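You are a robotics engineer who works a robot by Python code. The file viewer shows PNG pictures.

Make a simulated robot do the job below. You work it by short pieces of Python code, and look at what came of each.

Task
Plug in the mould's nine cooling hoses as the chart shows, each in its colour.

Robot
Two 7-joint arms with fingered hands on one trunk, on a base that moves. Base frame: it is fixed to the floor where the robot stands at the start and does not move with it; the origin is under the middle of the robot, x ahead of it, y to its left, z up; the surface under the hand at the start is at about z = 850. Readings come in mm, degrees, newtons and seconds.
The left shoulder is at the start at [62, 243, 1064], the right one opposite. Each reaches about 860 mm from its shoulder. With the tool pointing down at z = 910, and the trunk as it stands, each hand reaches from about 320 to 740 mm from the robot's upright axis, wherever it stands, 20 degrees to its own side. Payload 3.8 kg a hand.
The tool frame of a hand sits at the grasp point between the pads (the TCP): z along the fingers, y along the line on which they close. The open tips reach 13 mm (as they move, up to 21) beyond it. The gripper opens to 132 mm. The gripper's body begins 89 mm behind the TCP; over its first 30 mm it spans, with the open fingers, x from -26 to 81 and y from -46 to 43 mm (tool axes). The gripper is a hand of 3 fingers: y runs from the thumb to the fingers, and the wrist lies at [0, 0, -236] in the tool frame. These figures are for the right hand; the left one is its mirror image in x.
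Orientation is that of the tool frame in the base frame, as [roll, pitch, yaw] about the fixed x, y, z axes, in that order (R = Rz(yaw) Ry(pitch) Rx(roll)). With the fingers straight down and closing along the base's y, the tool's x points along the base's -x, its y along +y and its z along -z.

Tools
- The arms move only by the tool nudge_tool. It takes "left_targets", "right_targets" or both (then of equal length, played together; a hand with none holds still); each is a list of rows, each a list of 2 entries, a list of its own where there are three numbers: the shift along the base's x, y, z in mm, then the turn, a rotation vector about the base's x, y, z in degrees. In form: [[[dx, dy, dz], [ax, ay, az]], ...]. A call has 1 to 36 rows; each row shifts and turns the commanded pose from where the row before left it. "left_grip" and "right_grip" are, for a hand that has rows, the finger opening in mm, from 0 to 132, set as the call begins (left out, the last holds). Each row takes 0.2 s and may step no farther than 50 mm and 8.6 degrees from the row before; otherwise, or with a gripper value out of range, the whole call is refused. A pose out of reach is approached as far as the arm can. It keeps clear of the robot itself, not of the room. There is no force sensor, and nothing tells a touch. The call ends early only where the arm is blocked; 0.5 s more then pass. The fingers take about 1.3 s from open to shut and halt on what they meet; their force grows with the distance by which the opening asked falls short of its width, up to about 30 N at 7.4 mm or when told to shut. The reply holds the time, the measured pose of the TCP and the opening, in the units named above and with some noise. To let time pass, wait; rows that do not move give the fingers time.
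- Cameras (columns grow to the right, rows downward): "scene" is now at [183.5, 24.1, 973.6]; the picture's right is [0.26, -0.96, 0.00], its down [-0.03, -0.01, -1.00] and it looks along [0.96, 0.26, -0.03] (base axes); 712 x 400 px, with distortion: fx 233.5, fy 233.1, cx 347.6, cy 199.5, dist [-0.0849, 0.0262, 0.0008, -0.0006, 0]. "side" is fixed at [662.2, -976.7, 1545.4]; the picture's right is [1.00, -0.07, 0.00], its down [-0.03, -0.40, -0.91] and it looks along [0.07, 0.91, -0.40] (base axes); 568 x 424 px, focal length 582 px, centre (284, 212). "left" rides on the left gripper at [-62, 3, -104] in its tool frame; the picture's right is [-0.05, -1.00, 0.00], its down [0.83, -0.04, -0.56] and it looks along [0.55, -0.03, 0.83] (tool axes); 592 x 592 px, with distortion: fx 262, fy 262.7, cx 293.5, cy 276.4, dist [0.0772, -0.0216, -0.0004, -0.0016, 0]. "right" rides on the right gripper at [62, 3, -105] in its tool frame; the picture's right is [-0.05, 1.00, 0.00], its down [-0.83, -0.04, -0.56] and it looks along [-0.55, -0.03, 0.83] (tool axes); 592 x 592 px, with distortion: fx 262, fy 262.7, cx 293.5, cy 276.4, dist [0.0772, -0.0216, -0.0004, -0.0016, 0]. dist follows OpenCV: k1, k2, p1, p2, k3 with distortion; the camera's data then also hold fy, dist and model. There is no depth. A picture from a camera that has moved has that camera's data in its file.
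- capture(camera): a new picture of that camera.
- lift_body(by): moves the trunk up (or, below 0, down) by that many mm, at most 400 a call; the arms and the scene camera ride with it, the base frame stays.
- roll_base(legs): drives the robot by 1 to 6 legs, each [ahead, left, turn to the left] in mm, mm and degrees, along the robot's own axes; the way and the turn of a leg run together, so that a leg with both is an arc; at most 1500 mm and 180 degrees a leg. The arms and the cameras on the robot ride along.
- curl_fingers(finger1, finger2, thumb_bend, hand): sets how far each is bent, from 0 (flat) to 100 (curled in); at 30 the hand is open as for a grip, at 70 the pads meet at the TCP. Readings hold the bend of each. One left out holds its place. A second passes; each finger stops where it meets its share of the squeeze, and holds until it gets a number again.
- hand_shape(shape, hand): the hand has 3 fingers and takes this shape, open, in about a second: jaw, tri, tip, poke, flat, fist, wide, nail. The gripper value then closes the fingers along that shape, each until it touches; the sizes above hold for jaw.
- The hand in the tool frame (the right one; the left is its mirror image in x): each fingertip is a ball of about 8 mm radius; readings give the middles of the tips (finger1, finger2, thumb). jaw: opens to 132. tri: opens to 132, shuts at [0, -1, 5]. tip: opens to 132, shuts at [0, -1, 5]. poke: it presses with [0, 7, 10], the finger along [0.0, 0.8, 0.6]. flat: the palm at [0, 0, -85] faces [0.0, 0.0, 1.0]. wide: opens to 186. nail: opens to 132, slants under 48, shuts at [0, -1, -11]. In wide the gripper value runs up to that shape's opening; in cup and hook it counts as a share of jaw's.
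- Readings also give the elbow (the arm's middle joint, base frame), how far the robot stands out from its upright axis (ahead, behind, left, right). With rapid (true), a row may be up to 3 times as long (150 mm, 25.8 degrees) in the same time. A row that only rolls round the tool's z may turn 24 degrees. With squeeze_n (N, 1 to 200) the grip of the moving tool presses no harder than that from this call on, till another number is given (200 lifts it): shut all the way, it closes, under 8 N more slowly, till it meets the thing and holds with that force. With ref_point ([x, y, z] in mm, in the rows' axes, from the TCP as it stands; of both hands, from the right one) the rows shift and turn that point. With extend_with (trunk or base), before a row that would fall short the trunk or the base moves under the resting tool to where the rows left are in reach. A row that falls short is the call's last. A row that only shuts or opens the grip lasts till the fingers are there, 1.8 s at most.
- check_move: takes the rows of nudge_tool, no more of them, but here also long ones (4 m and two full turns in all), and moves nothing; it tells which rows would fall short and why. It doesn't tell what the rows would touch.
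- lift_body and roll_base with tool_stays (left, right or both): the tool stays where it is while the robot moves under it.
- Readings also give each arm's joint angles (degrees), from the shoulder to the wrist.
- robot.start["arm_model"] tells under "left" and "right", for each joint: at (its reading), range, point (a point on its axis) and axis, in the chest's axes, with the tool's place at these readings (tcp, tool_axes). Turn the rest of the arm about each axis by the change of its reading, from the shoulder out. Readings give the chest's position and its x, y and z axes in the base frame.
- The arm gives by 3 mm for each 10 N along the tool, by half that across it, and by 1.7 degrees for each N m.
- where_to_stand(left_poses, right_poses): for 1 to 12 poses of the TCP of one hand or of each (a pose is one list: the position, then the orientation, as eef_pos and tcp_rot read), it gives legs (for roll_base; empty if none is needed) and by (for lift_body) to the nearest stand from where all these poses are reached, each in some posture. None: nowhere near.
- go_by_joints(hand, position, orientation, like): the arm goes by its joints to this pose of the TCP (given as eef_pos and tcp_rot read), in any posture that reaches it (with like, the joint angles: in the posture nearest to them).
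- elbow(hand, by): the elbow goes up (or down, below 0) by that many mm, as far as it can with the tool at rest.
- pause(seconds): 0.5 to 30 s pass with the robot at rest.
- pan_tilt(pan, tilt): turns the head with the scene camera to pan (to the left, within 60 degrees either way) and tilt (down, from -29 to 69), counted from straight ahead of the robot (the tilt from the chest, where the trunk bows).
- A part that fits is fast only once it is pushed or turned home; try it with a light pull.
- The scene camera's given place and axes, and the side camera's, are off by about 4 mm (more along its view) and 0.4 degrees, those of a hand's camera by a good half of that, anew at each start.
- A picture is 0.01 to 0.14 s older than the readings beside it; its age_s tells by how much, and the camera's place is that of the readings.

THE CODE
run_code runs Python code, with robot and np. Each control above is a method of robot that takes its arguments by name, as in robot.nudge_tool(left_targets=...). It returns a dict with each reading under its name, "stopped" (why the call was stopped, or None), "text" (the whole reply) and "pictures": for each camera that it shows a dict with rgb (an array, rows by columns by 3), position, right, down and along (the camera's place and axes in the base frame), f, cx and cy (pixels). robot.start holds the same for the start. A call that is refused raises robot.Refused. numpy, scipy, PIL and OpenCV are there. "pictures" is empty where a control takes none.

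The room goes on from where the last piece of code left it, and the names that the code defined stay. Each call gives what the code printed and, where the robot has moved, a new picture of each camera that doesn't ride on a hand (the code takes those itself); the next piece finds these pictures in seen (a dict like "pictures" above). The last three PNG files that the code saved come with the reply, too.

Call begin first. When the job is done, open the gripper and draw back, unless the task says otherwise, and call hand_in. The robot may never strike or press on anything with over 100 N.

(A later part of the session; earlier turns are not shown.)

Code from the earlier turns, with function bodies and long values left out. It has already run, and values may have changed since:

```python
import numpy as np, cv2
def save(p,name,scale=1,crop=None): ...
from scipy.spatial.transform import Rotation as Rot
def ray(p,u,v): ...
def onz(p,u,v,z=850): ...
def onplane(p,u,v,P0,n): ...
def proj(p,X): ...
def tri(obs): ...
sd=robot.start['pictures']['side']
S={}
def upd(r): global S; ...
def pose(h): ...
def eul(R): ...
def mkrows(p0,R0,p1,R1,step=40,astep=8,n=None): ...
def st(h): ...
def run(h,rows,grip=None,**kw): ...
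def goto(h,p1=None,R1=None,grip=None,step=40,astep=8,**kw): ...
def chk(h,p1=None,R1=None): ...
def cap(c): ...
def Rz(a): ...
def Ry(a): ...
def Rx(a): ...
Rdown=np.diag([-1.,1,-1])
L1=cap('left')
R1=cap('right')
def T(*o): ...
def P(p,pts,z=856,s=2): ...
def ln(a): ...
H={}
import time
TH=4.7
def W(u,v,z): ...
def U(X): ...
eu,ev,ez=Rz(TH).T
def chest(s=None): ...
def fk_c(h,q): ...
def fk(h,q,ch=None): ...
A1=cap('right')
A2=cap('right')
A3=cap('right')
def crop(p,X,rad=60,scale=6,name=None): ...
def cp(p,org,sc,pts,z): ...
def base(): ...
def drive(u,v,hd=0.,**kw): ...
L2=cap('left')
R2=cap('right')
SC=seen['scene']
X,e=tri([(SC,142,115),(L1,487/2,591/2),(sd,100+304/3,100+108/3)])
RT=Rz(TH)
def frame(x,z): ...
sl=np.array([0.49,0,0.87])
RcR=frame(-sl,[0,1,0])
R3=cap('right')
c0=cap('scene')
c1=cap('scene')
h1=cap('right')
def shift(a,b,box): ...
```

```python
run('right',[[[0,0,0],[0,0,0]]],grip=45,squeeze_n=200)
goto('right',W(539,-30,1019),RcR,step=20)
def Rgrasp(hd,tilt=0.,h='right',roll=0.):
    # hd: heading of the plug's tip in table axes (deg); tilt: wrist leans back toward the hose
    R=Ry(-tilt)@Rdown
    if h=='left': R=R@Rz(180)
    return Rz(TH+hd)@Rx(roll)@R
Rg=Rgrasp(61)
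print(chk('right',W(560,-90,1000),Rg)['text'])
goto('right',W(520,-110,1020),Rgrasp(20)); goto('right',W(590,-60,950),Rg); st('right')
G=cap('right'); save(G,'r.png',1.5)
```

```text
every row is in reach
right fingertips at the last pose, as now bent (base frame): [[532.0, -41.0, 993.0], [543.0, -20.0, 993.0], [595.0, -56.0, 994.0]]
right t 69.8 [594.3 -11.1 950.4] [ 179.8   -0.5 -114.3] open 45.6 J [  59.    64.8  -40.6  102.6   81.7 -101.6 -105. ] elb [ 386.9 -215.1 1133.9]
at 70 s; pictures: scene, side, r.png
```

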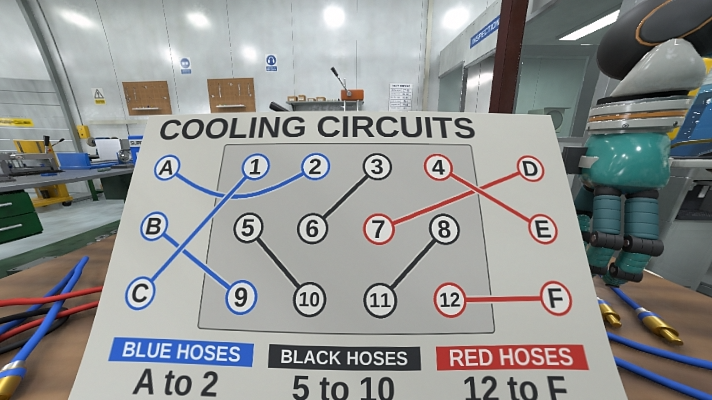

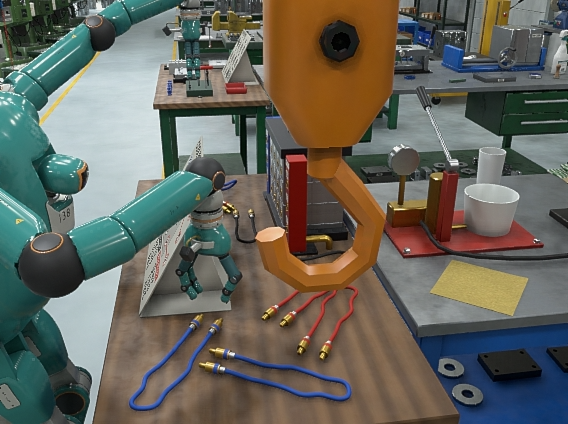

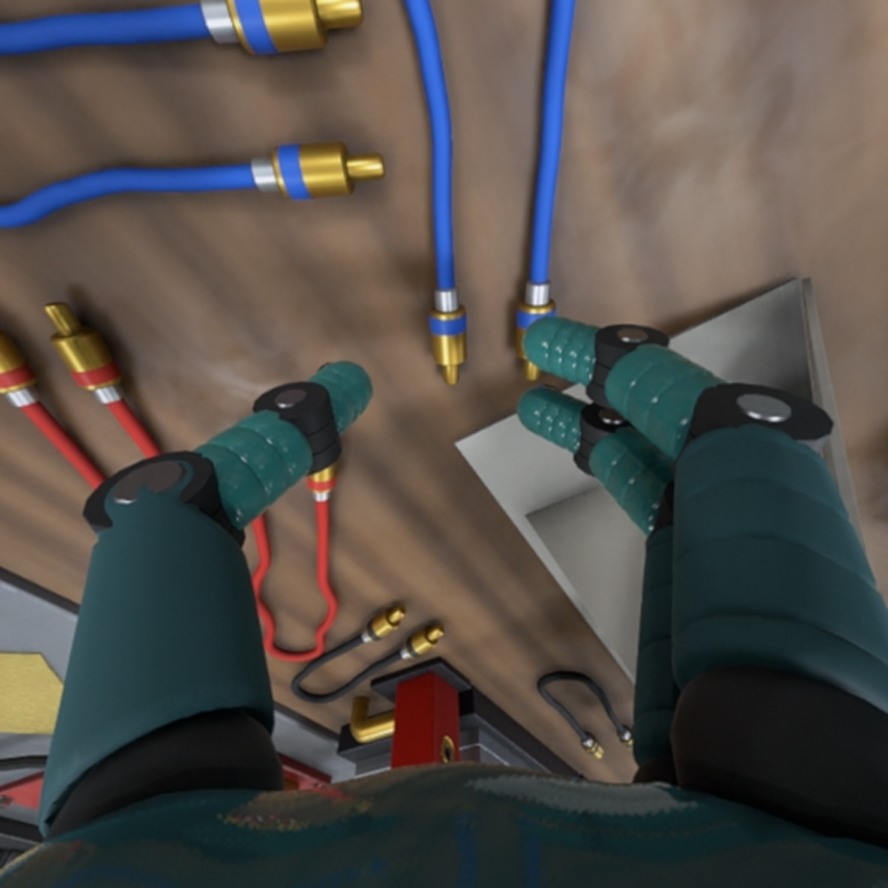

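```python
from scipy.optimize import least_squares
# plug sections: s from tip backwards (s0,s1,r0,r1,label)  label 1 gold, 2 ring, 3 ferrule, 4 hose
SECT=[(0,1.2,3.4,4.5,1),(1.2,15,4.5,4.5,1),(15,33,9,9,1),(33,41,9.3,9.3,2),(41,44,9,8.6,1),(44,53,6,6,3),(53,60,4.4,4.4,4)]
ANG=np.linspace(0,2*np.pi,40,endpoint=False)
def fproj(p,X):
    X=np.asarray(X,float)-p['position'];z=X@p['along'];x=X@p['right']/z;y=X@p['down']/z
    k1,k2,p1,p2,k3=p.get('dist',np.zeros(5));r2=x*x+y*y;k=1+k1*r2+k2*r2*r2
    return np.stack([p['cx']+p['f']*(x*k+2*p1*x*y+p2*(r2+2*x*x)),p['cy']+p.get('fy',p['f'])*(y*k+p1*(r2+2*y*y)+2*p2*x*y)],-1)
def perp(d):
    a=np.cross(d,[0,0,1.]) if abs(d[2])<.9 else np.cross(d,[1.,0,0]);a/=np.linalg.norm(a);return a,np.cross(d,a)
def hulls(p,tip,d):
    a,b=perp(d);C=np.outer(np.cos(ANG),a)+np.outer(np.sin(ANG),b);sc_=(tip-p['position'])@d
    out=[]
    for s0,s1,r0,r1,l in sorted(SECT,key=lambda s:-max(s[0]-sc_,sc_-s[1],0)):
        uv=fproj(p,np.vstack([tip-d*s0+C*r0,tip-d*s1+C*r1]))
        out.append((cv2.convexHull(uv.astype(np.float32))[:,0,:],l))
    return out
def render(p,tip,d,box,ss=6):
    x0,y0,x1,y1=box;im=np.zeros(((y1-y0)*ss,(x1-x0)*ss),np.uint8)
    for h,l in hulls(p,tip,d):
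        cv2.fillConvexPoly(im,np.round((((h-[x0,y0])+.5)*ss-.5)*16).astype(np.int32),l,shift=4)
    return im
def goldmap(rgb):
    f=rgb.astype(np.float32);R,G_,B=f[...,0],f[...,1],f[...,2]
    g=np.clip(((G_-B)/(G_+B+12)-0.14)/0.2,0,1)*(R>G_*0.95)*(R<G_*1.9)
    teal=((G_-R)/(G_+R+10)>0.10)&(B<G_*1.35)
    return g,teal
def dirv(hd,pit): return np.array([np.cos(np.radians(hd))*np.cos(np.radians(pit)),np.sin(np.radians(hd))*np.cos(np.radians(pit)),np.sin(np.radians(pit))])
def fitplug(pics,mid,hd,pit=0.,sig=(50,50,1.,50,1.5),levels=(3.,1.5,.8),mask=None):
    # mid: point on the axis 30 mm behind the tip (base frame); hd, pit in base frame
    x0=np.array([*mid,hd,pit],float);x=x0.copy();sig=np.array(sig,float)
    def td(x): d=dirv(x[3],x[4]);return x[:3]+30*d,d
    for bl in levels:
        dat=[]
        for p in pics:
            tip,d=td(x);al=np.vstack([h for h,l in hulls(p,tip,d)]);m=int(3+3*bl)
            Hh,Ww=p['rgb'].shape[:2]
            box=(max(0,int(al[:,0].min())-m),max(0,int(al[:,1].min())-m),min(Ww,int(al[:,0].max())+m),min(Hh,int(al[:,1].max())+m))
            g,teal=goldmap(p['rgb'][box[1]:box[3],box[0]:box[2]])
            sz=(box[2]-box[0],box[3]-box[1])
            lab=cv2.resize((render(p,tip,d,box)>0).astype(np.float32),sz,interpolation=cv2.INTER_AREA)>0.2
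            w=cv2.dilate(lab.astype(np.uint8),cv2.getStructuringElement(cv2.MORPH_ELLIPSE,(2*m-1,2*m-1))).astype(np.float32)
            w*=1-cv2.dilate(teal.astype(np.uint8),np.ones((5,5),np.uint8))
            if 'mask' in p: w*=p['mask'][box[1]:box[3],box[0]:box[2]]
            dat.append((p,box,sz,g,w))
        def res(x):
            tip,d=td(x);r=[]
            for p,box,sz,g,w in dat:
                m=cv2.resize((render(p,tip,d,box)==1).astype(np.float32),sz,interpolation=cv2.INTER_AREA)
                m=cv2.GaussianBlur(m,(0,0),0.7)
                r.append(cv2.GaussianBlur((m-g)*w,(0,0),bl).ravel())
            return np.concatenate(r+[(x-x0)/sig*0.7])
        stp=np.array([.3,.3,.3,1,1])
        for it in range(6):
            r0=res(x);J=np.stack([(res(x+np.eye(5)[i]*stp[i])-res(x-np.eye(5)[i]*stp[i]))/(2*stp[i]) for i in range(5)],1)
            dx=-np.linalg.solve(J.T@J+1e-3*np.eye(5),J.T@r0);dx/=max(1,np.abs(dx/[4,4,4,8,8]).max());x+=dx
            if np.abs(dx/stp).max()<.15:break
    return x,float(np.sqrt((r0**2).sum()/sum(d[3].sum()+1 for d in dat)))
def overlay(p,x,rad=None,size=420,extra=()):
    d=dirv(x[3],x[4]);tip=x[:3]+30*d;hs=hulls(p,tip,d);al=np.vstack([h for h,l in hs]);c=(al.min(0)+al.max(0))/2
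    rad=rad or np.ptp(al,axis=0).max()*.5+14;s=size/(2*rad);o=c-rad
    im=cv2.warpAffine(p['rgb'],np.array([[s,0,-o[0]*s],[0,s,-o[1]*s]]),(size,size),flags=cv2.INTER_CUBIC)
    lab=np.zeros((size,size),np.uint8)
    for i,(h,l) in enumerate(hs): cv2.fillConvexPoly(lab,np.round((h-o)*s*16).astype(np.int32),l,shift=4)
    e=(lab!=np.roll(lab,1,0))|(lab!=np.roll(lab,1,1));im[e]=(255,0,255)
    for X in extra:
        q=(fproj(p,np.atleast_2d(X))-o)*s
        for a in q: cv2.circle(im,tuple(np.round(a).astype(int)),1,(0,255,0),-1)
    return im
def initplug(p,tipuv,rearuv,s=1.,z=859):
    a=onz(p,tipuv[0]/s,tipuv[1]/s,z);b=onz(p,rearuv[0]/s,rearuv[1]/s,z);d=(a-b)/np.linalg.norm(a-b)
    return (a+b)/2-3.5*d,float(np.degrees(np.arctan2(d[1],d[0])))
t0=time.time()
m,hd=initplug(A2,(209+493/5,146+225/5),(209+493/5,146+650/5))
for ps in ([A1],[A2],[A3],[G],[A1,A2,A3,G]):
    x,e=fitplug(ps,m,hd,sig=(50,50,.2,50,.5) if len(ps)==1 else (50,)*5);print(x,round(e,3))
print(time.time()-t0)
m,hd=initplug(G,(451,383),(446,289),1.5);xb,e=fitplug([G],m,hd,sig=(50,50,.2,50,.5));print(xb,e)
save(np.hstack([overlay(A2,x),overlay(A3,x),overlay(G,xb)]),'a.png')
```

```text
[ 599.1 -118.6  858.8  156.5   -0.4] 0.397
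[ 600.2 -118.3  858.5  156.5    0.1] 0.367
[ 599.2 -120.1  858.6  156.4   -0.9] 0.287
[ 597.7 -124.7  858.7  156.2   -1.2] 0.339
[ 598.7 -120.9  861.3  153.4   -7.5] 0.567
2.48649001121521
[597.4   5.3 858.9  66.2  -0.7] 0.4523353271614338
at 70 s; pictures: a.png
```

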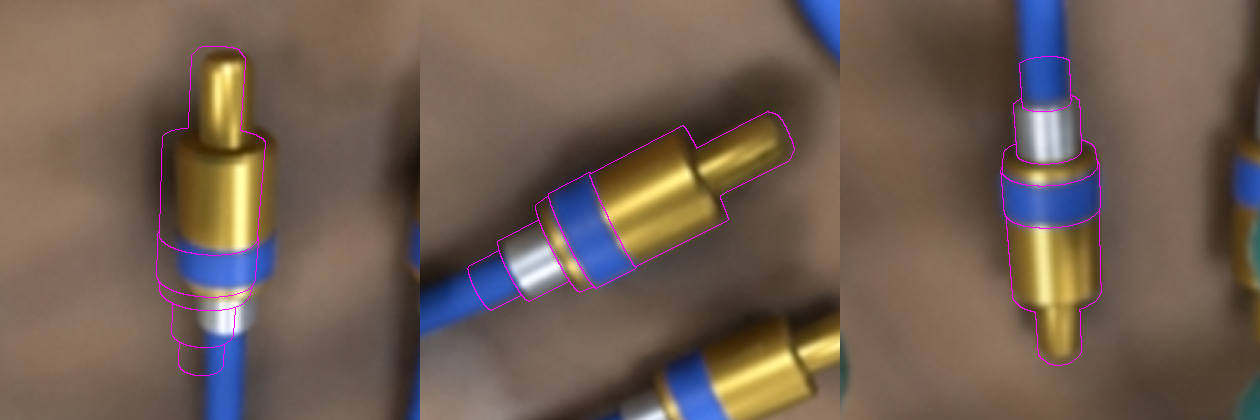

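```python
np.set_printoptions(precision=2,suppress=True,linewidth=160)
for i in range(3):
    r=robot.capture(camera='right');p=r['pictures']['right'];print(p['position'],np.round(p['along']*1000,1))
print(r['taken'], r['text'][:300])
CAL=[G]
for (u,v,z,hd,tl) in [(600,-110,930,60,0),(620,-120,930,0,0),(620,-120,930,-60,0),(620,-120,930,-120,0),(600,-120,990,-60,15),(590,-120,930,0,25),(640,-100,990,30,-10),(640,-120,920,95,0)]:
    goto('right',W(u,v,z),Rgrasp(hd,tl),grip=110 if len(CAL)>1 else None); upd(robot.pause(seconds=0.5))
    CAL.append(cap('right')); print(U(pose('right')[0]),S['right_joint angles'])
save(np.vstack([np.hstack([c['rgb'] for c in CAL[i:i+3]]) for i in (0,3,6)]),'a.png',0.6)
```

```text
[ 566.1  -66.4 1055. ] [ 248.4  489.2 -836.1]
[ 566.1  -66.4 1055. ] [ 248.4  489.2 -836.1]
[ 566.1  -66.4 1055. ] [ 248.4  489.2 -836.1]
 taken
[ 598.65 -110.62  929.2 ] [54.2, 68.8, -39.4, 98.4, 80.7, -96.8, -112.5]
[ 619.8  -120.59  930.5 ] [55.1, 65.7, -37.7, 92.0, 78.6, -98.6, -57.3]
[ 620.27 -118.62  930.8 ] [53.1, 63.2, -33.6, 91.9, 75.7, -101.6, 2.3]
[ 621.57 -121.04  929.2 ] [52.9, 62.9, -33.2, 91.1, 75.5, -101.9, 61.7]
[ 598.65 -119.15  989.7 ] [64.4, 73.3, -46.4, 108.9, 75.0, -102.3, 16.5]
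[ 589.66 -118.71  932.  ] [46.3, 88.2, -46.0, 122.0, 67.3, -65.2, -37.7]
[ 639.95 -101.28  987.9 ] [77.6, 62.4, -58.9, 78.6, 88.5, -105.3, -87.5]
[ 638.51 -121.23  921.8 ] [67.0, 69.2, -57.8, 87.3, 86.1, -87.8, -153.0]
at 89 s; pictures: scene, side, a.png
```

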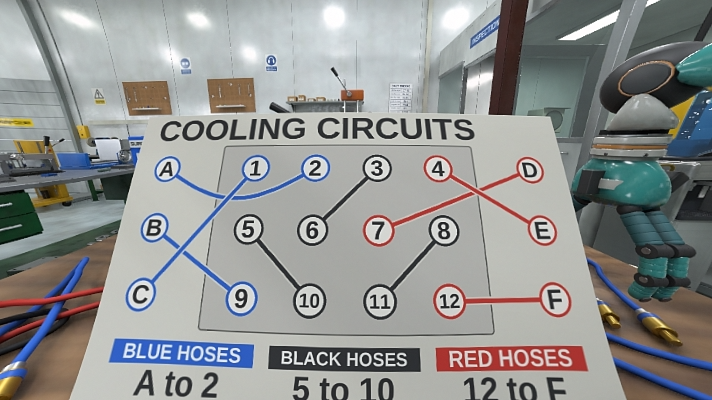

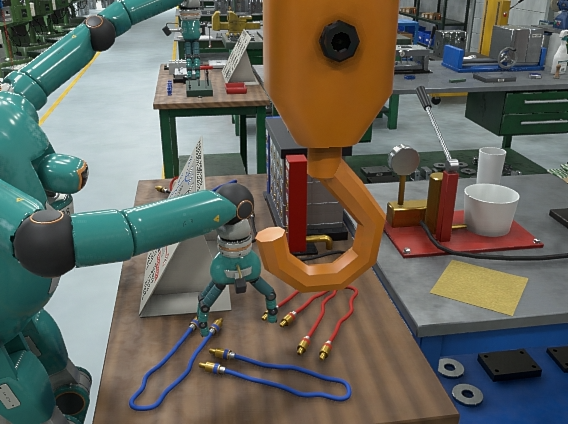

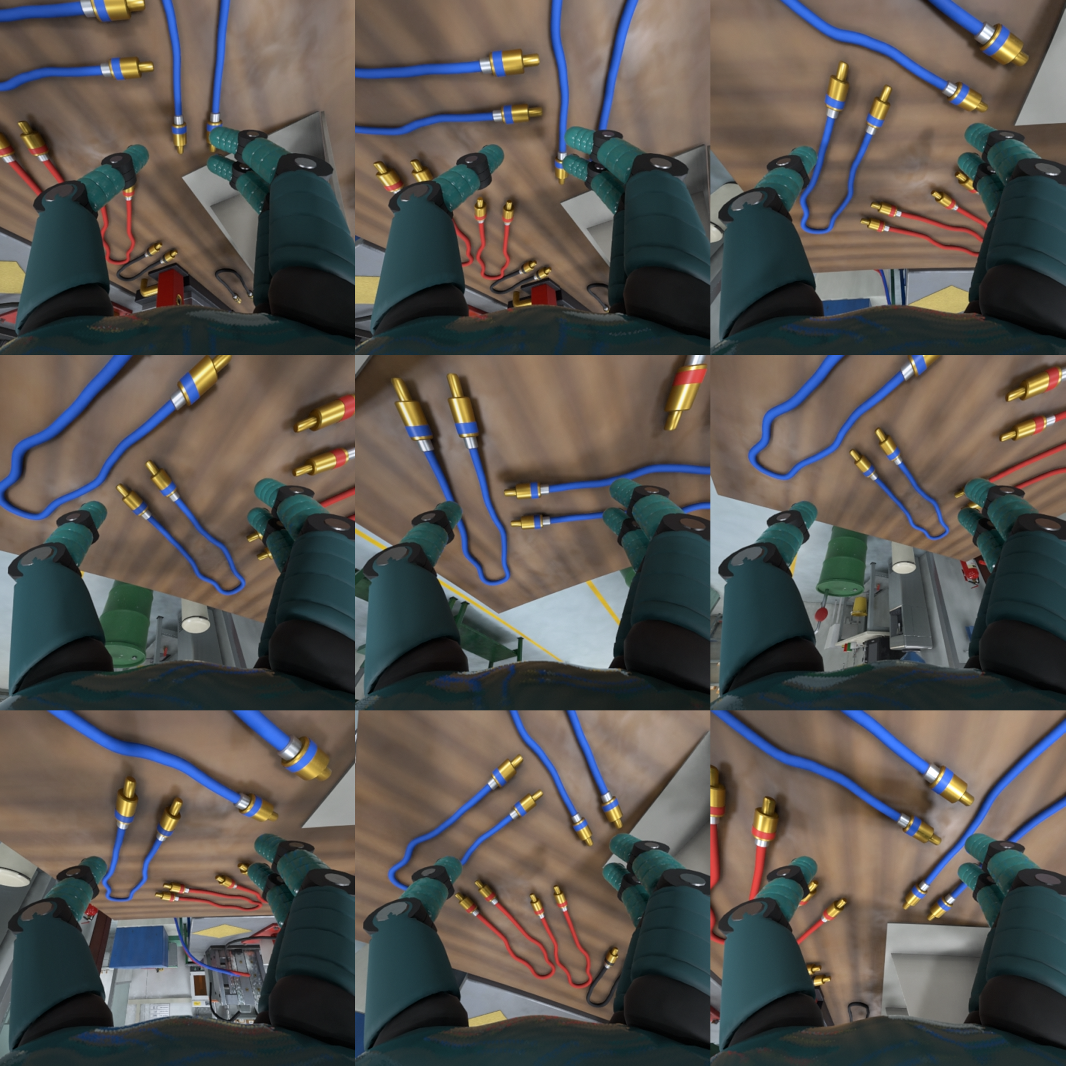

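```python
def camR(p): 
    M=np.stack([p['right'],p['down'],p['along']],1);u_,_,vt=np.linalg.svd(M);return u_@vt
def corr(p,c):
    R=camR(p);R2=R@Rot.from_rotvec(np.radians(c[3:6])).as_matrix();q=dict(p)
    q['position']=p['position']+R@c[:3];q['right'],q['down'],q['along']=R2.T;return q
def plug0(a,b):
    d=(a-b)/np.linalg.norm(a-b);m=a-30*d;m[2]=859;return m,float(np.degrees(np.arctan2(d[1],d[0])))
PL={k+s:plug0(H[k][i].copy(),H[k][j].copy()) for k in H for s,i,j in(('a',0,1),('b',-1,-2))}
def collect(CAL,names,c=np.zeros(6),off=(0,-3,0)):
    obs=[]
    for i,p in enumerate(CAL):
        for n in names:
            m,hd=PL[n];m=m+off;d=dirv(hd,0);uv=fproj(p,np.array([m+33*d,m-25*d]))
            if ((m-p['position'])@p['along'])<50 or uv.min()<18 or uv.max()>574 or np.linalg.norm(m-p['position'])>300: continue
            x0,y0=(uv.min(0)-10).astype(int);x1,y1=(uv.max(0)+10).astype(int)
            g,teal=goldmap(p['rgb'][y0:y1,x0:x1])
            if teal.mean()>0.01 or g.mean()<0.08: continue
            x,e=fitplug([p],m,hd,sig=(50,50,.2,50,.5))
            if e<0.55: obs.append((i,n,fproj(p,x[:3]+4*dirv(x[3],x[4])),e,x))
    return obs
names=['b1a','b1b','b2a','b2b','r1a','r1b','r2a','r2b']
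obs=collect(CAL,names)
def bundle(CAL,obs):
    ns=sorted({o[1] for o in obs if sum(q[1]==o[1] for q in obs)>=3});obs=[o for o in obs if o[1] in ns]
    def f(x):
        r=[fproj(corr(CAL[i],x[:6]),x[6+3*ns.index(n):9+3*ns.index(n)])-uv for i,n,uv,e,_ in obs]
        return np.concatenate([np.ravel(r)/.4,x[:3]/2.5,x[3:6]/.3])
    x0=np.concatenate([np.zeros(6)]+[PL[n][0] for n in ns]);s=least_squares(f,x0,loss='soft_l1')
    print('corr',s.x[:6],'sd',np.sqrt(np.diag(np.linalg.inv(s.jac.T@s.jac)))[:6],'rms px',np.sqrt(np.mean(s.fun[:-6]**2))*.4)
    for k,n in enumerate(ns): print(n,s.x[6+3*k:9+3*k],PL[n][0])
    for o,r in zip(obs,s.fun[:-6].reshape(-1,2)*.4): print(o[0],o[1],r,o[4][:2],end=' | ')
    return s.x[:6]
cR=bundle(CAL,obs)
```

```text
corr [-0.16  3.22  3.68  0.3  -0.09 -0.59] sd [0.69 0.94 0.98 0.2  0.2  0.24] rms px 1.1955906867233554
b1a [561.4   28.95 858.21] [557.34  23.3  859.  ]
b1b [601.88  11.35 857.8 ] [597.02   4.17 859.  ]
b2a [ 598.21 -117.88  859.99] [ 600.92 -123.55  859.  ]
b2b [614.85 -77.45 859.55] [618.96 -83.48 859.  ]
r1b [769.15 -65.72 861.01] [771.38 -63.55 859.  ]
r2a [746.4   24.22 856.42] [749.93  26.76 859.  ]
r2b [710.33  50.62 859.49] [714.36  52.91 859.  ]
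0 b1b [-0.67  0.21] [597.37   5.23] | 0 b2b [0.16 1.68] [615.43 -82.83] | 0 r1b [0.05 0.93] [769.88 -66.73] | 1 b2a [-0.27 -1.39] [ 599.34 -121.78] | 1 b2b [-0.52 -1.2 ] [616.32 -80.74] | 1 r2b [0.11 0.91] [712.34  51.46] | 2 b1a [0.24 1.99] [555.86  27.12] | 2 b1b [0.31 1.22] [596.61   8.92] | 2 b2a [2.78 0.69] [ 597.85 -120.66] | 2 b2b [1.83 0.4 ] [615.07 -79.35] | 2 r1b [0.78 2.44] [768.52 -63.  ] | 2 r2a [ 0.44 -0.26] [746.44  27.09] | 3 b2a [-0.23 -3.08] [ 601.46 -119.18] | 3 b2b [-0.52 -3.16] [618.87 -77.66] | 4 b1a [-0.28  0.27] [563.4   28.72] | 4 b1b [-1.64  0.37] [604.66  10.39] | 4 b2a [-1.62  1.9 ] [ 605.14 -116.98] | 4 b2b [-1.61  1.64] [622.12 -76.24] | 5 b2a [1.34 1.26] [ 599.73 -115.81] | 5 b2b [0.95 1.23] [617.03 -75.12] | 5 r2a [0.29 0.19] [748.04  30.52] | 6 b1a [ 0.27 -0.07] [556.34  26.81] | 6 b1b [ 0.39 -0.26] [596.47   8.47] | 6 b2a [ 1.63 -0.3 ] [ 598.42 -119.66] | 6 b2b [ 1.06 -0.06] [615.03 -78.68] | 7 b1a [-1.32 -0.53] [556.54  27.36] | 7 b1b [-1.21 -0.71] [597.38   9.22] | 7 b2a [-0.38 -0.08] [ 597.7  -119.98] | 7 b2b [-0.82 -0.33] [614.84 -78.81] | 7 r1b [-1.39 -0.02] [769.42 -62.53] | 7 r2a [-1.1  -1.03] [746.84  27.8 ] | 7 r2b [-0.17  0.41] [711.25  54.26] | 8 b1a [-0.27 -1.35] [558.36  25.34] | 8 b1b [-0.57 -2.03] [599.15   7.28] | 8 b2b [-0.09 -1.72] [617.   -80.85] | 8 r1b [ 0.97 -2.81] [773.6  -64.05] | 8 r2b [ 0.46 -0.94] [714.32  52.96] |
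at 89 s; pictures: none, as the robot has not moved
```

```python
Ps=[];Rs=[];Ts=[]
for i in range(8):
    upd(robot.pause(seconds=0.5));p=cap('right');Ps.append(p['position']);Rs.append(camR(p));tp,tR=pose('right')
    Ts.append(np.concatenate([tR.T@(p['position']-tp),Rot.from_matrix(tR.T@camR(p)).as_euler('xyz',degrees=True)]))
    print(p['position'],Rot.from_matrix(Rs[0].T@Rs[-1]).as_rotvec(degrees=True),tp,S['right_tcp_rot'],Ts[-1],shift(CAL[-1],p,(150,50,500,250)))
```

```text
[ 654.3 -128.4 1027.3] [0. 0. 0.] [646.3 -68.5 921.8] [-179.6, -0.2, -80.4] [  60.76    1.37 -105.3   -33.76   -0.06   92.91] [0.06, -0.08]
[ 654.3 -128.3 1027.3] [-0.    0.   -0.01] [646.3 -68.4 921.8] [-179.6, -0.2, -80.4] [  60.76    1.37 -105.3   -33.77   -0.07   92.9 ] [0.12, -0.32]
[ 654.3 -128.3 1027.3] [-0.    0.01 -0.  ] [646.3 -68.4 921.8] [-179.6, -0.2, -80.4] [  60.76    1.37 -105.3   -33.77   -0.06   92.9 ] [0.11, -0.23]
[ 654.3 -128.3 1027.3] [-0. -0. -0.] [646.3 -68.4 921.8] [-179.6, -0.2, -80.4] [  60.76    1.37 -105.3   -33.77   -0.06   92.9 ] [0.09, -0.2]
[ 654.3 -128.3 1027.3] [-0. -0. -0.] [646.3 -68.5 921.8] [-179.6, -0.2, -80.4] [  60.66    1.35 -105.3   -33.77   -0.06   92.9 ] [0.05, -0.15]
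[ 654.3 -128.3 1027.3] [ 0. -0. -0.] [646.3 -68.5 921.8] [-179.6, -0.2, -80.4] [  60.66    1.35 -105.3   -33.76   -0.06   92.9 ] [0.08, -0.14]
[ 654.3 -128.3 1027.3] [-0. -0. -0.] [646.3 -68.5 921.8] [-179.6, -0.2, -80.4] [  60.66    1.35 -105.3   -33.77   -0.06   92.9 ] [0.09, -0.14]
[ 654.3 -128.3 1027.3] [ 0.  0. -0.] [646.3 -68.5 921.8] [-179.6, -0.2, -80.4] [  60.66    1.35 -105.3   -33.76   -0.06   92.9 ] [0.08, -0.14]
at 93 s; pictures: scene, side
```

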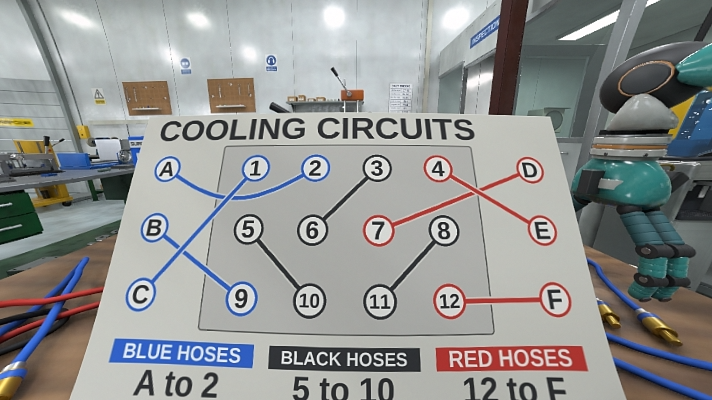

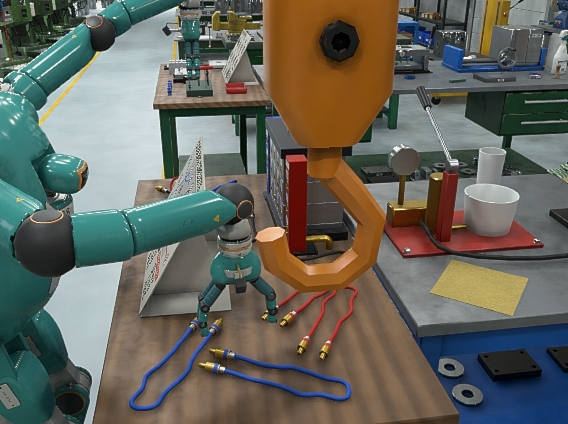

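```python
def step(h,d,rv=(0,0,0),n=1,**kw):
    return run(h,[[[float(a)/n for a in d],[float(a)/n for a in rv]]]*n,**kw)
seq=[(3,0,0),(3,0,0),(0,-3,0),(0,0,3),(-6,3,-3),(-20,-20,20),(20,20,-20),(0,0,0),(0,0,0)]
cum=np.zeros(3);p0=cap('right');t0_=pose('right')[0]
m,hd=PL['b2b'];x0_,e=fitplug([p0],m+[-2,3,0],hd,sig=(50,50,.05,50,.5))
for d in seq:
    step('right',d);cum+=d;p=cap('right');tp,tR=pose('right')
    x,e=fitplug([p],x0_[:3],x0_[3],sig=(50,50,.05,50,.5),levels=(1.5,.8))
    print(cum,'cam err',p['position']-p0['position']-cum,Rot.from_matrix(camR(p)@camR(p0).T).as_rotvec(degrees=True),'tcp err',tp-t0_-cum,S['right_tcp_rot'],'plug',x[:2]-x0_[:2],shift(p0,p,(150,50,500,250)),S['time_s'])
```

```text
[3. 0. 0.] cam err [ 0.1 -0.4 -1.5] [-0.03  0.17 -0.09] tcp err [-0.9  0.6  0.1] [-179.6, -0.2, -80.4] plug [ 0.31 -0.75] [4.96, 0.67] 93.7
[6. 0. 0.] cam err [ 0.3 -1.1 -0.7] [-0.05 -0.04 -0.08] tcp err [1.8 1.  0.1] [-179.6, -0.2, -80.4] plug [ 0.52 -1.63] [10.84, 0.6] 94.4
[ 6. -3.  0.] cam err [ 0.3  0.1 -0.3] [-0.04 -0.02 -0.08] tcp err [ 1.   1.2 -0.2] [-179.6, -0.2, -80.4] plug [-0.32 -1.17] [11.27, 4.82] 95.0
[ 6. -3.  3.] cam err [ 0.8 -1.1 -2.1] [-0.07  0.07  0.46] tcp err [ 2.7 -0.3  0.2] [-179.6, -0.2, -79.9] plug [-0.41 -2.29] [10.04, 5.47] 95.5
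[0. 0. 0.] cam err [ 0.5 -1.2 -1.6] [-0.03 -0.09  0.54] tcp err [1.8 0.7 0.1] [-179.5, -0.1, -79.7] plug [-0.41 -2.4 ] [2.46, -0.53] 96.0
[-20. -20.  20.] cam err [ 0.  -1.1 -3.3] [-0.14  0.05  0.48] tcp err [ 0.8 -0.6 -2.9] [-179.6, -0.2, -79.9] plug [ 0.42 -1.65] [-2.69, -43.31] 97.3
[0. 0. 0.] cam err [ 0.4 -0.6 -4.4] [-0.11  0.02  0.37] tcp err [ 1.7  0.5 -3.3] [-179.6, -0.2, -79.9] plug [-0.52 -1.49] [2.96, 1.35] 98.6
[0. 0. 0.] cam err [ 0.5 -0.5 -4.5] [-0.11  0.04  0.38] tcp err [ 1.8  0.6 -3.4] [-179.6, -0.2, -79.9] plug [-0.49 -1.31] [2.78, 1.65] 99.0
[0. 0. 0.] cam err [ 0.5 -0.4 -4.5] [-0.11  0.03  0.39] tcp err [ 1.7  0.6 -3.4] [-179.6, -0.2, -79.9] plug [-0.34 -1.29] [2.65, 1.42] 99.2
at 99 s; pictures: scene, side
```

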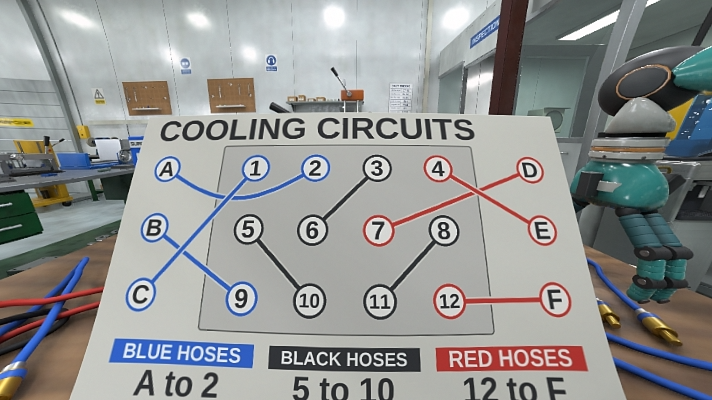

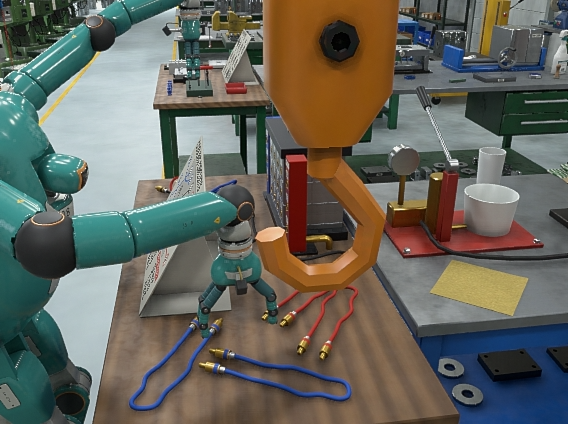

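```python
goto('right',W(560,-140,1000),Rgrasp(30),grip=60)
print(chk('left',W(690,600,1010),Rgrasp(0,30,'left'))['text'])
goto('left',W(600,680,1150),Rgrasp(0,20,'left')); st('left')
goto('left',W(700,600,1000),Rgrasp(0,30,'left')); st('left')
M1=cap('left'); save(M1,'a.png',1.7)
goto('left',W(690,580,990),Rgrasp(-55,25,'left')); st('left')
M2=cap('left'); save(M2,'b.png',1.7)
```

```text
every row is in reach
left fingertips at the last pose, as now bent (base frame): [[636.0, 579.0, 999.0], [657.0, 581.0, 1011.0], [634.0, 729.0, 1006.0]]
left t 103.5 [ 541.5  727.3 1147.9] [179.9 -20.1   4.8] open 131.9 J [-38.4 122.6  55.1  91.5 -68.6  74.5 108.5] elb [ 167.1  759.1 1337.4]
left t 105.1 [ 648.5  653.5 1002.3] [-179.9  -30.2    4.6] open 131.9 J [-55.2 142.1  46.7  93.2 -79.5  35.7 129. ] elb [ 270.6  709.4 1333.8]
left t 107.5 [640.5 634.1 990.6] [-179.6  -25.   -48.9] open 131.9 J [-67.4 146.4  52.1  71.1 -30.7  50.3  33.2] elb [ 290.3  706.6 1306.4]
at 108 s; pictures: scene, side, a.png, b.png
```

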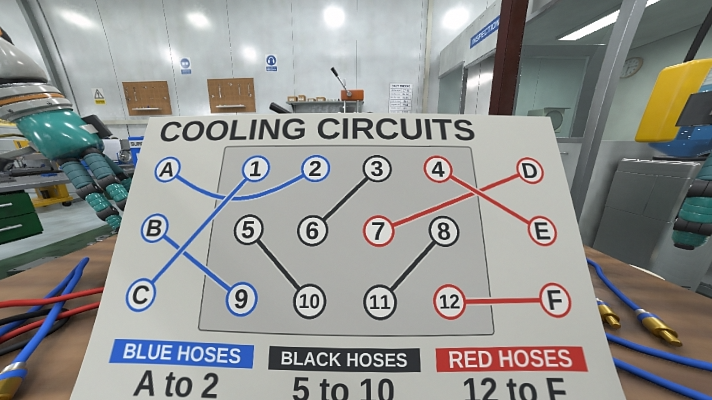

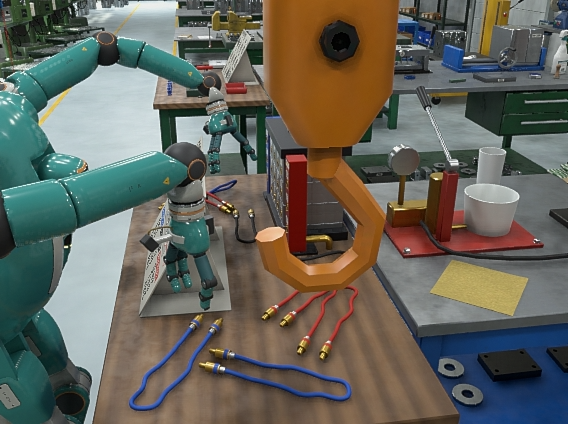

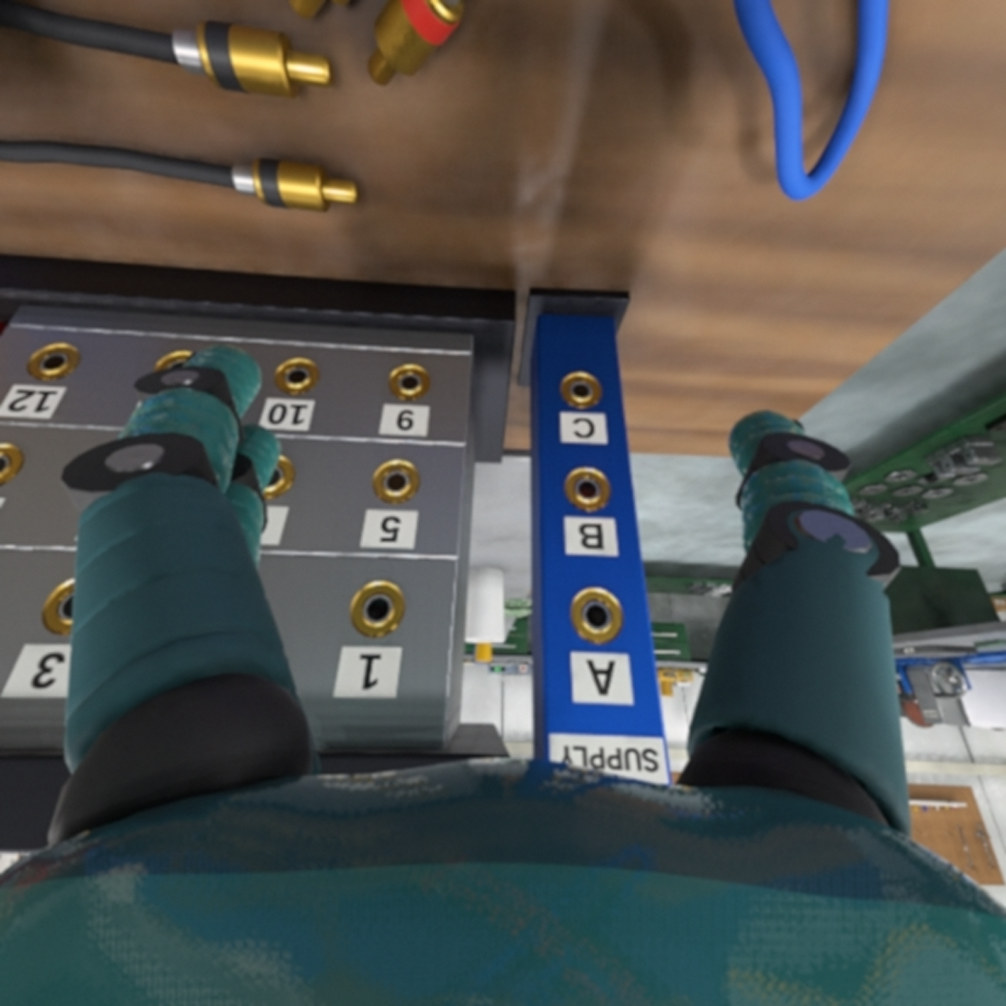

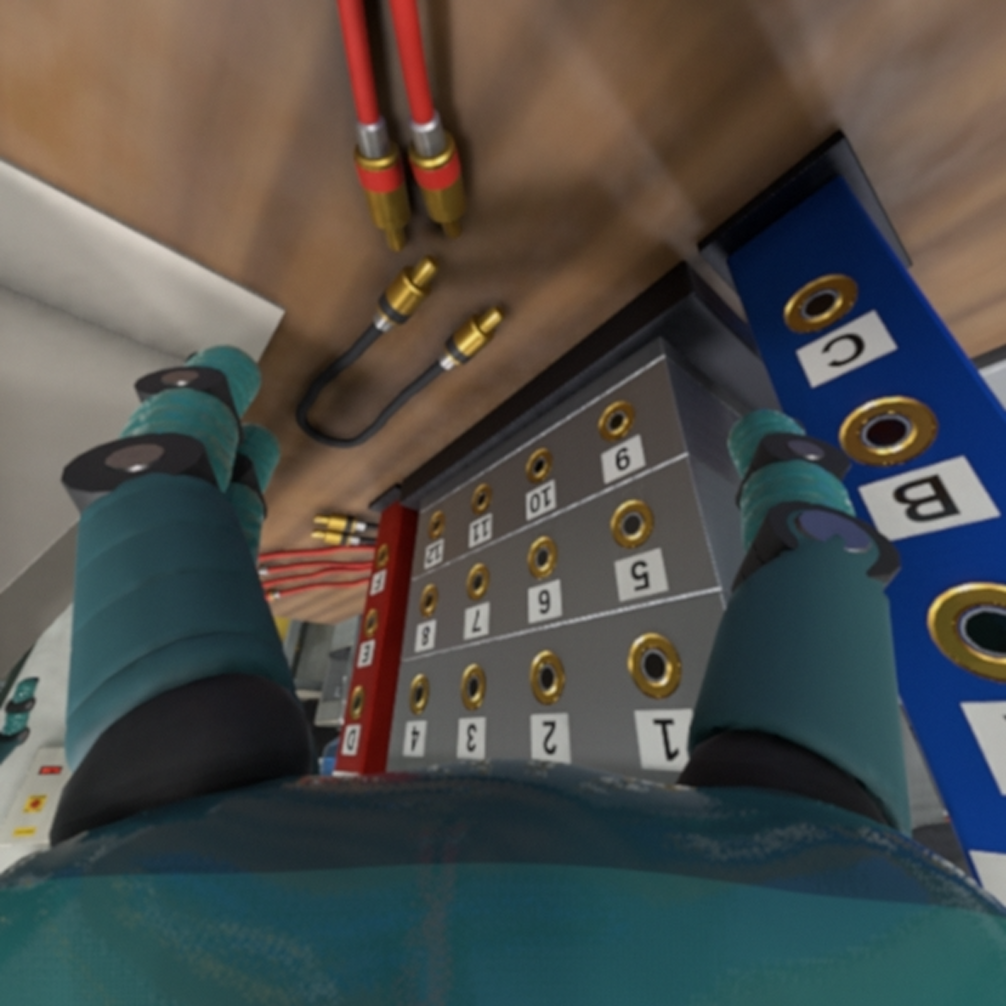

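```python
save(M2,'a.png',10,(480,222,565,285))
s=1.7
def TT(*o):
    X,e=tri([(p,u/s,v/s) for p,u,v,s in o]); return U(X),e
for n,a,b in [('C',(581,389),(821,303)),('B',(587,489),(888,431)),('9',(410,382),(617,421)),('5',(397,481),(632,524)),('1',(378,609),(654,665)),('12',(54,361),(437,522))]:
    print(n,TT((M1,*a,s),(M2,*b,s)))
print('B ring',[U(onplane(M2,u/s,431/s,W(792,0,0),eu)) for u in (838,862,868,908,914,938)])
print('base corner low',TT((M1,516,290,s),(M2,684,260,s)),'high',TT((M1,514,320,s),(M2,692,290,s)))
print('top plate',TT((M1,510,757,s),(L1,738,758,2),(L2,322,660,2)))
print('top plate edges at u=775',U(onplane(L1,500/2,762/2,W(775,0,0),eu)),U(onplane(L1,500/2,795/2,W(775,0,0),eu)),U(onplane(M1,400/s,756/s,W(775,0,0),eu)))
print('SUP top',TT((L1,822,777,2),(L2,396,687,2)),TT((L1,752,777,2),(L2,322,686,2)))
print('mould top near corner',tri([(sd,100+541/3,100+146/3),(L1,346/2,798/2)]),U(tri([(sd,100+541/3,100+146/3),(L1,346/2,798/2)])[0]))
```

```text
C (array([792.9 , 644.6 , 910.84]), [0.5, 0.5])
B (array([792.84, 644.38, 970.84]), [0.2, 0.2])
9 (array([792.6 , 550.77, 911.59]), [0.3, 0.3])
5 (array([791.25, 551.3 , 971.46]), [0.3, 0.3])
1 (array([ 791.1 ,  551.15, 1030.45]), [0.0, 0.0])
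12 (array([795.91, 368.93, 907.52]), [0.8, 0.8])
B ring [array([792.  , 633.38, 965.28]), array([792.  , 638.9 , 968.39]), array([792.  , 640.21, 969.13]), array([792.  , 648.39, 973.75]), array([792.  , 649.53, 974.4 ]), array([792.  , 653.93, 976.88])]
base corner low (array([782.85, 607.28, 850.02]), [0.5, 0.5]) high (array([783.86, 606.55, 871.53]), [0.1, 0.1])
top plate (array([ 789.14,  611.91, 1076.87]), [5.9, 2.7, 8.3])
top plate edges at u=775 [ 775.    431.38 1087.73] [ 775.    435.22 1113.24] [ 775.    569.42 1079.65]
SUP top (array([ 795.31,  669.12, 1089.06]), [1.9, 1.9]) (array([ 800.23,  620.08, 1085.17]), [2.2, 2.2])
mould top near corner (array([ 753.77,  387.14, 1108.96]), [2.8, 2.8]) [ 782.95  324.07 1108.96]
at 108 s; pictures: a.png
```

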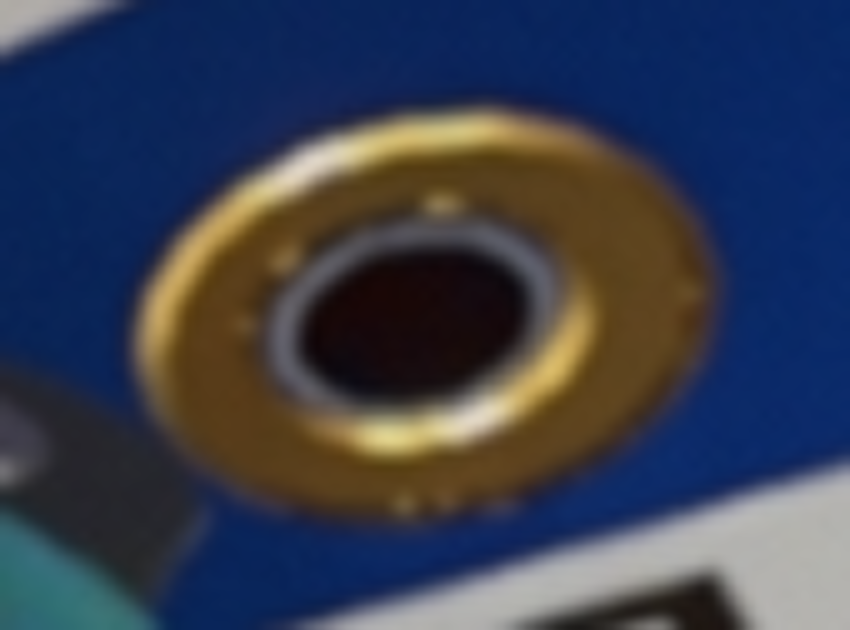

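```python
goto('left',W(600,680,1120),Rgrasp(-20,20,'left'))
CT={'right':[],'left':[]}
CC={'right':cR.copy(),'left':np.zeros(6)}
def rawcap(c): return robot.capture(camera=c)['pictures'][c]
def cap(c):
    p=rawcap(c)
    if c in CT:
        tp,tR=pose(c);t=tR.T@(p['position']-tp);R=tR.T@camR(p)
        if not CT[c] or np.abs(CT[c][-1][0]-t).max()>0.15: CT[c].append((t,R))
        raw=p;p=corr(raw,CC[c]);p['raw']={k:v for k,v in raw.items()}
        nom={'right':np.array([62,3,-105.]),'left':np.array([-62,3,-104.])}[c]
        tm=(np.sum([a for a,b in CT[c]],0)+3*nom)/(len(CT[c])+3);Rm=Rot.from_matrix([b for a,b in CT[c]]).mean().as_matrix()
        p['tR']=camR(raw)@Rm.T;p['tp']=raw['position']-p['tR']@tm;p['rp']=tp;p['rR']=tR;p['tips']=np.array(S[c+'_fingertips'])
    return p
TILT,ROLL,SG,ZC=15.,8.,34.5,5.5
def gpose(x,h='right',tilt=None,roll=None):
    d=dirv(x[3],x[4]);c=x[:3]-(SG-30)*d
    R=Rgrasp(x[3]-TH,(TILT if tilt is None else tilt)+x[4],h,(ROLL if roll is None else roll)*(1 if h=='right' else -1))
    return c-R@np.array([0,-0.5,ZC]),R
def rel(h,p,P1,R1,**kw):
    # move by the difference between the wanted pose and the pose that belongs to picture p
    return run(h,mkrows(p['tp'],p['tR'],P1,R1,kw.pop('step',30),kw.pop('astep',8)),**kw)
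def balls(p):
    out=[]
    for t in p['tips']:
        c=p['tp']+p['tR']@t;w=c-p['position'];w/=np.linalg.norm(w);a,b=perp(w);out.append(c+8*(np.outer(np.cos(ANG),a)+np.outer(np.sin(ANG),b)))
    return out
x=np.array([601.5,10.5,859.2,66.2,0]);P1,R1_=gpose(x)
goto('right',P1+[0,0,90],R1_,grip=34); goto('right',P1+[0,0,35],R1_); st('right')
p=cap('right');x,e=fitplug([p],x[:3],x[3],sig=(50,50,.1,50,.3));print(x,e)
save(overlay(p,x,rad=90,size=720,extra=balls(p)),'a.png')
```

```text
right t 111.8 [599.    2.8 897.9] [ 172.    14.9 -115.8] open 33.3 J [  57.3   71.9  -52.2   98.2   96.2  -75.8 -115.1] elb [ 364.3 -243.4 1149.4]
[601.19   7.22 859.08  66.37  -0.94] 0.38234495254858114
at 112 s; pictures: scene, side, a.png
```

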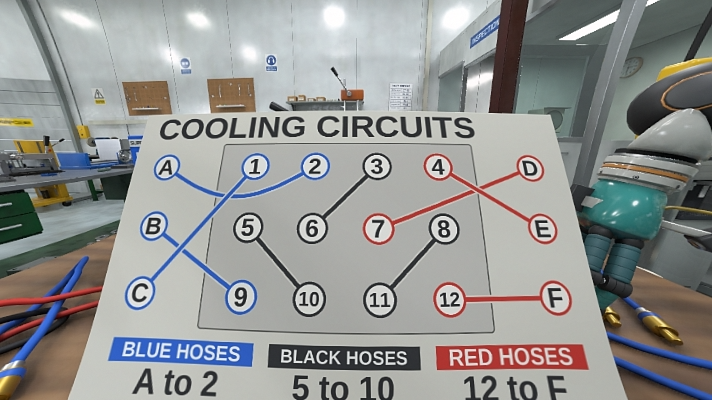

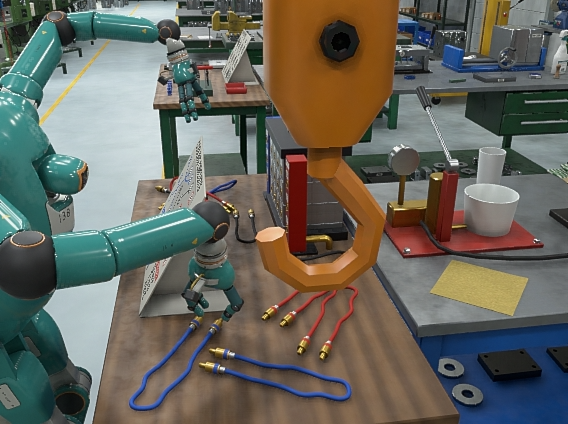

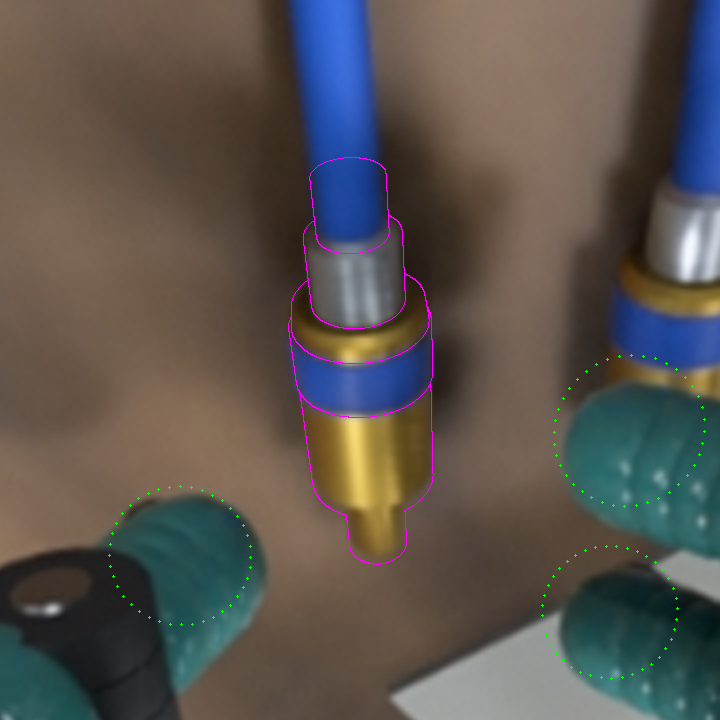

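```python
x[4]=0;P1,R1_=gpose(x)
rel('right',p,P1+[0,0,1.5],R1_,step=12,grip=30); st('right')
p=cap('right');x,e=fitplug([p],x[:3],x[3],sig=(50,50,.1,50,.3));print(x,e,'want-tp',gpose(x)[0]-p['tp'],p['tp'],p['rp'],p['tips'])
def inhand(p,x):
    d=p['tR'].T@dirv(x[3],x[4]);m=p['tR'].T@(x[:3]-p['tp']);return m,d
print(inhand(p,x))
save(overlay(p,x,rad=90,size=720,extra=balls(p)),'a.png')
```

```text
right t 112.9 [599.1   1.7 868.7] [ 171.6   14.7 -116. ] open 28.7 J [  54.9   70.   -53.3   96.2   94.2  -73.6 -116.6] elb [ 361.5 -237.9 1129.5]
[600.82   9.57 858.97  66.58  -1.33] 0.35553165737839043 want-tp [-0.28  2.17 -3.39] [599.03   1.98 867.82] [599.1   1.7 868.7] [[ 12.1  23.    5.7]
 [-11.8  22.9   4.8]
 [  0.  -22.2   4.1]]
(array([-5.12,  0.17, 10.63]), array([-0.96,  0.  ,  0.28]))
at 113 s; pictures: scene, side, a.png
```

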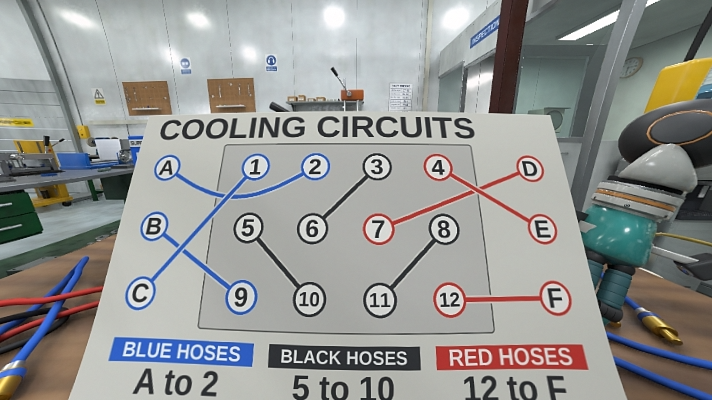

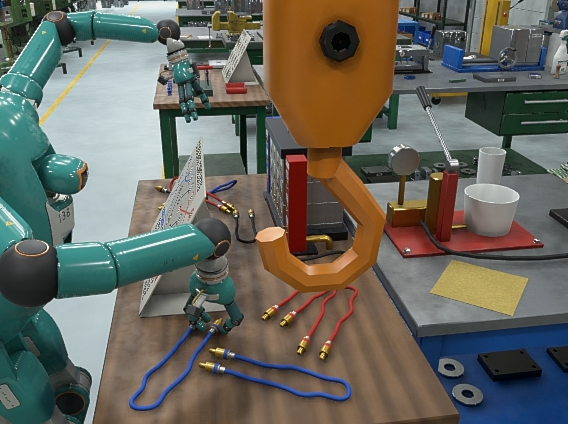

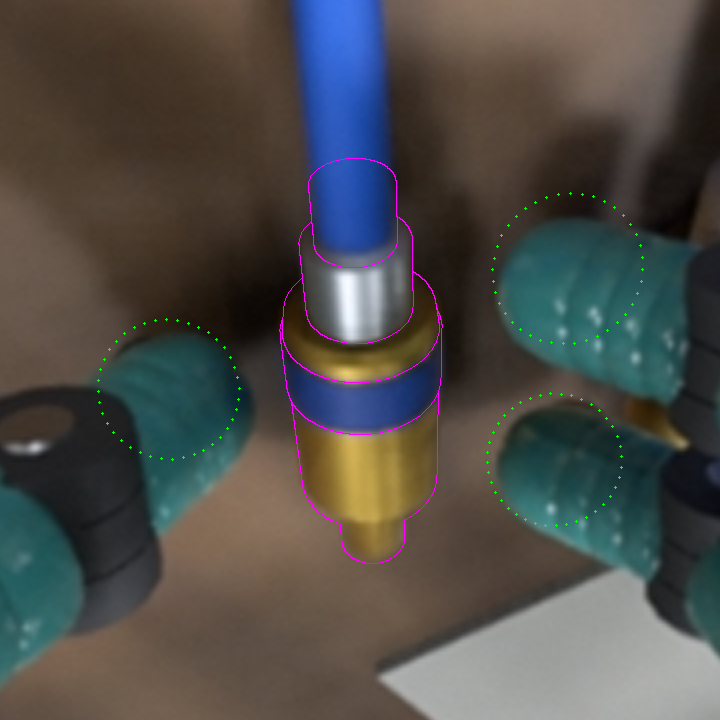

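```python
x[4]=0;P1,R1_=gpose(x)
rel('right',p,P1,R1_); st('right')
run('right',[[[0,0,0],[0,0,0]]],grip=0,squeeze_n=30); st('right'); print(S['right_fingertips'])
p=cap('right');x1,e=fitplug([p],x[:3],x[3],sig=(50,50,.3,50,1));print(x1,e,inhand(p,x1)); o1=overlay(p,x1,rad=70,size=500,extra=balls(p))
step('right',[0,0,60],n=4); st('right'); print(S['right_fingertips'])
p2=cap('right');x2,e=fitplug([p2],x1[:3]+p2['tp']-p['tp'],x1[3],x1[4],sig=(5,5,5,50,50));print(x2,e,inhand(p2,x2))
save(np.hstack([o1,overlay(p2,x2,rad=70,size=500,extra=balls(p2))]),'a.png')
```

```text
right t 113.4 [599.1   2.9 868. ] [ 172.    14.7 -115.9] open 29.9 J [  55.    69.7  -53.4   96.1   93.8  -73.5 -116.4] elb [ 364.2 -237.9 1134.2]
right t 114.9 [599.3   2.7 866. ] [ 171.7   15.  -115.6] open 15.4 J [  54.9   69.6  -53.3   95.8   94.1  -73.3 -117.2] elb [ 362.5 -240.1 1129.9]
[[11.8, 13.8, 5.4], [-11.5, 11.7, 3.9], [-0.1, -13.8, 1.7]]
[602.     9.19 858.78  66.55  -3.37] 0.2831225806933113 (array([-3.45,  0.26,  8.56]), array([-0.95, -0.01,  0.32]))
right t 116.2 [598.4   5.6 924.6] [ 171.5   14.9 -115.6] open 13.4 J [  59.7   73.   -51.8   98.5   98.7  -78.3 -114.8] elb [ 365.2 -245.2 1160.5]
[[11.8, 13.8, 5.4], [-12.1, 11.1, 4.3], [0.4, -13.2, 3.0]]
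[598.99  13.43 913.56  66.81  -4.75] 0.2874448400719968 (array([-4.73,  0.28, 12.54]), array([-0.94, -0.01,  0.34]))
at 116 s; pictures: scene, side, a.png
```

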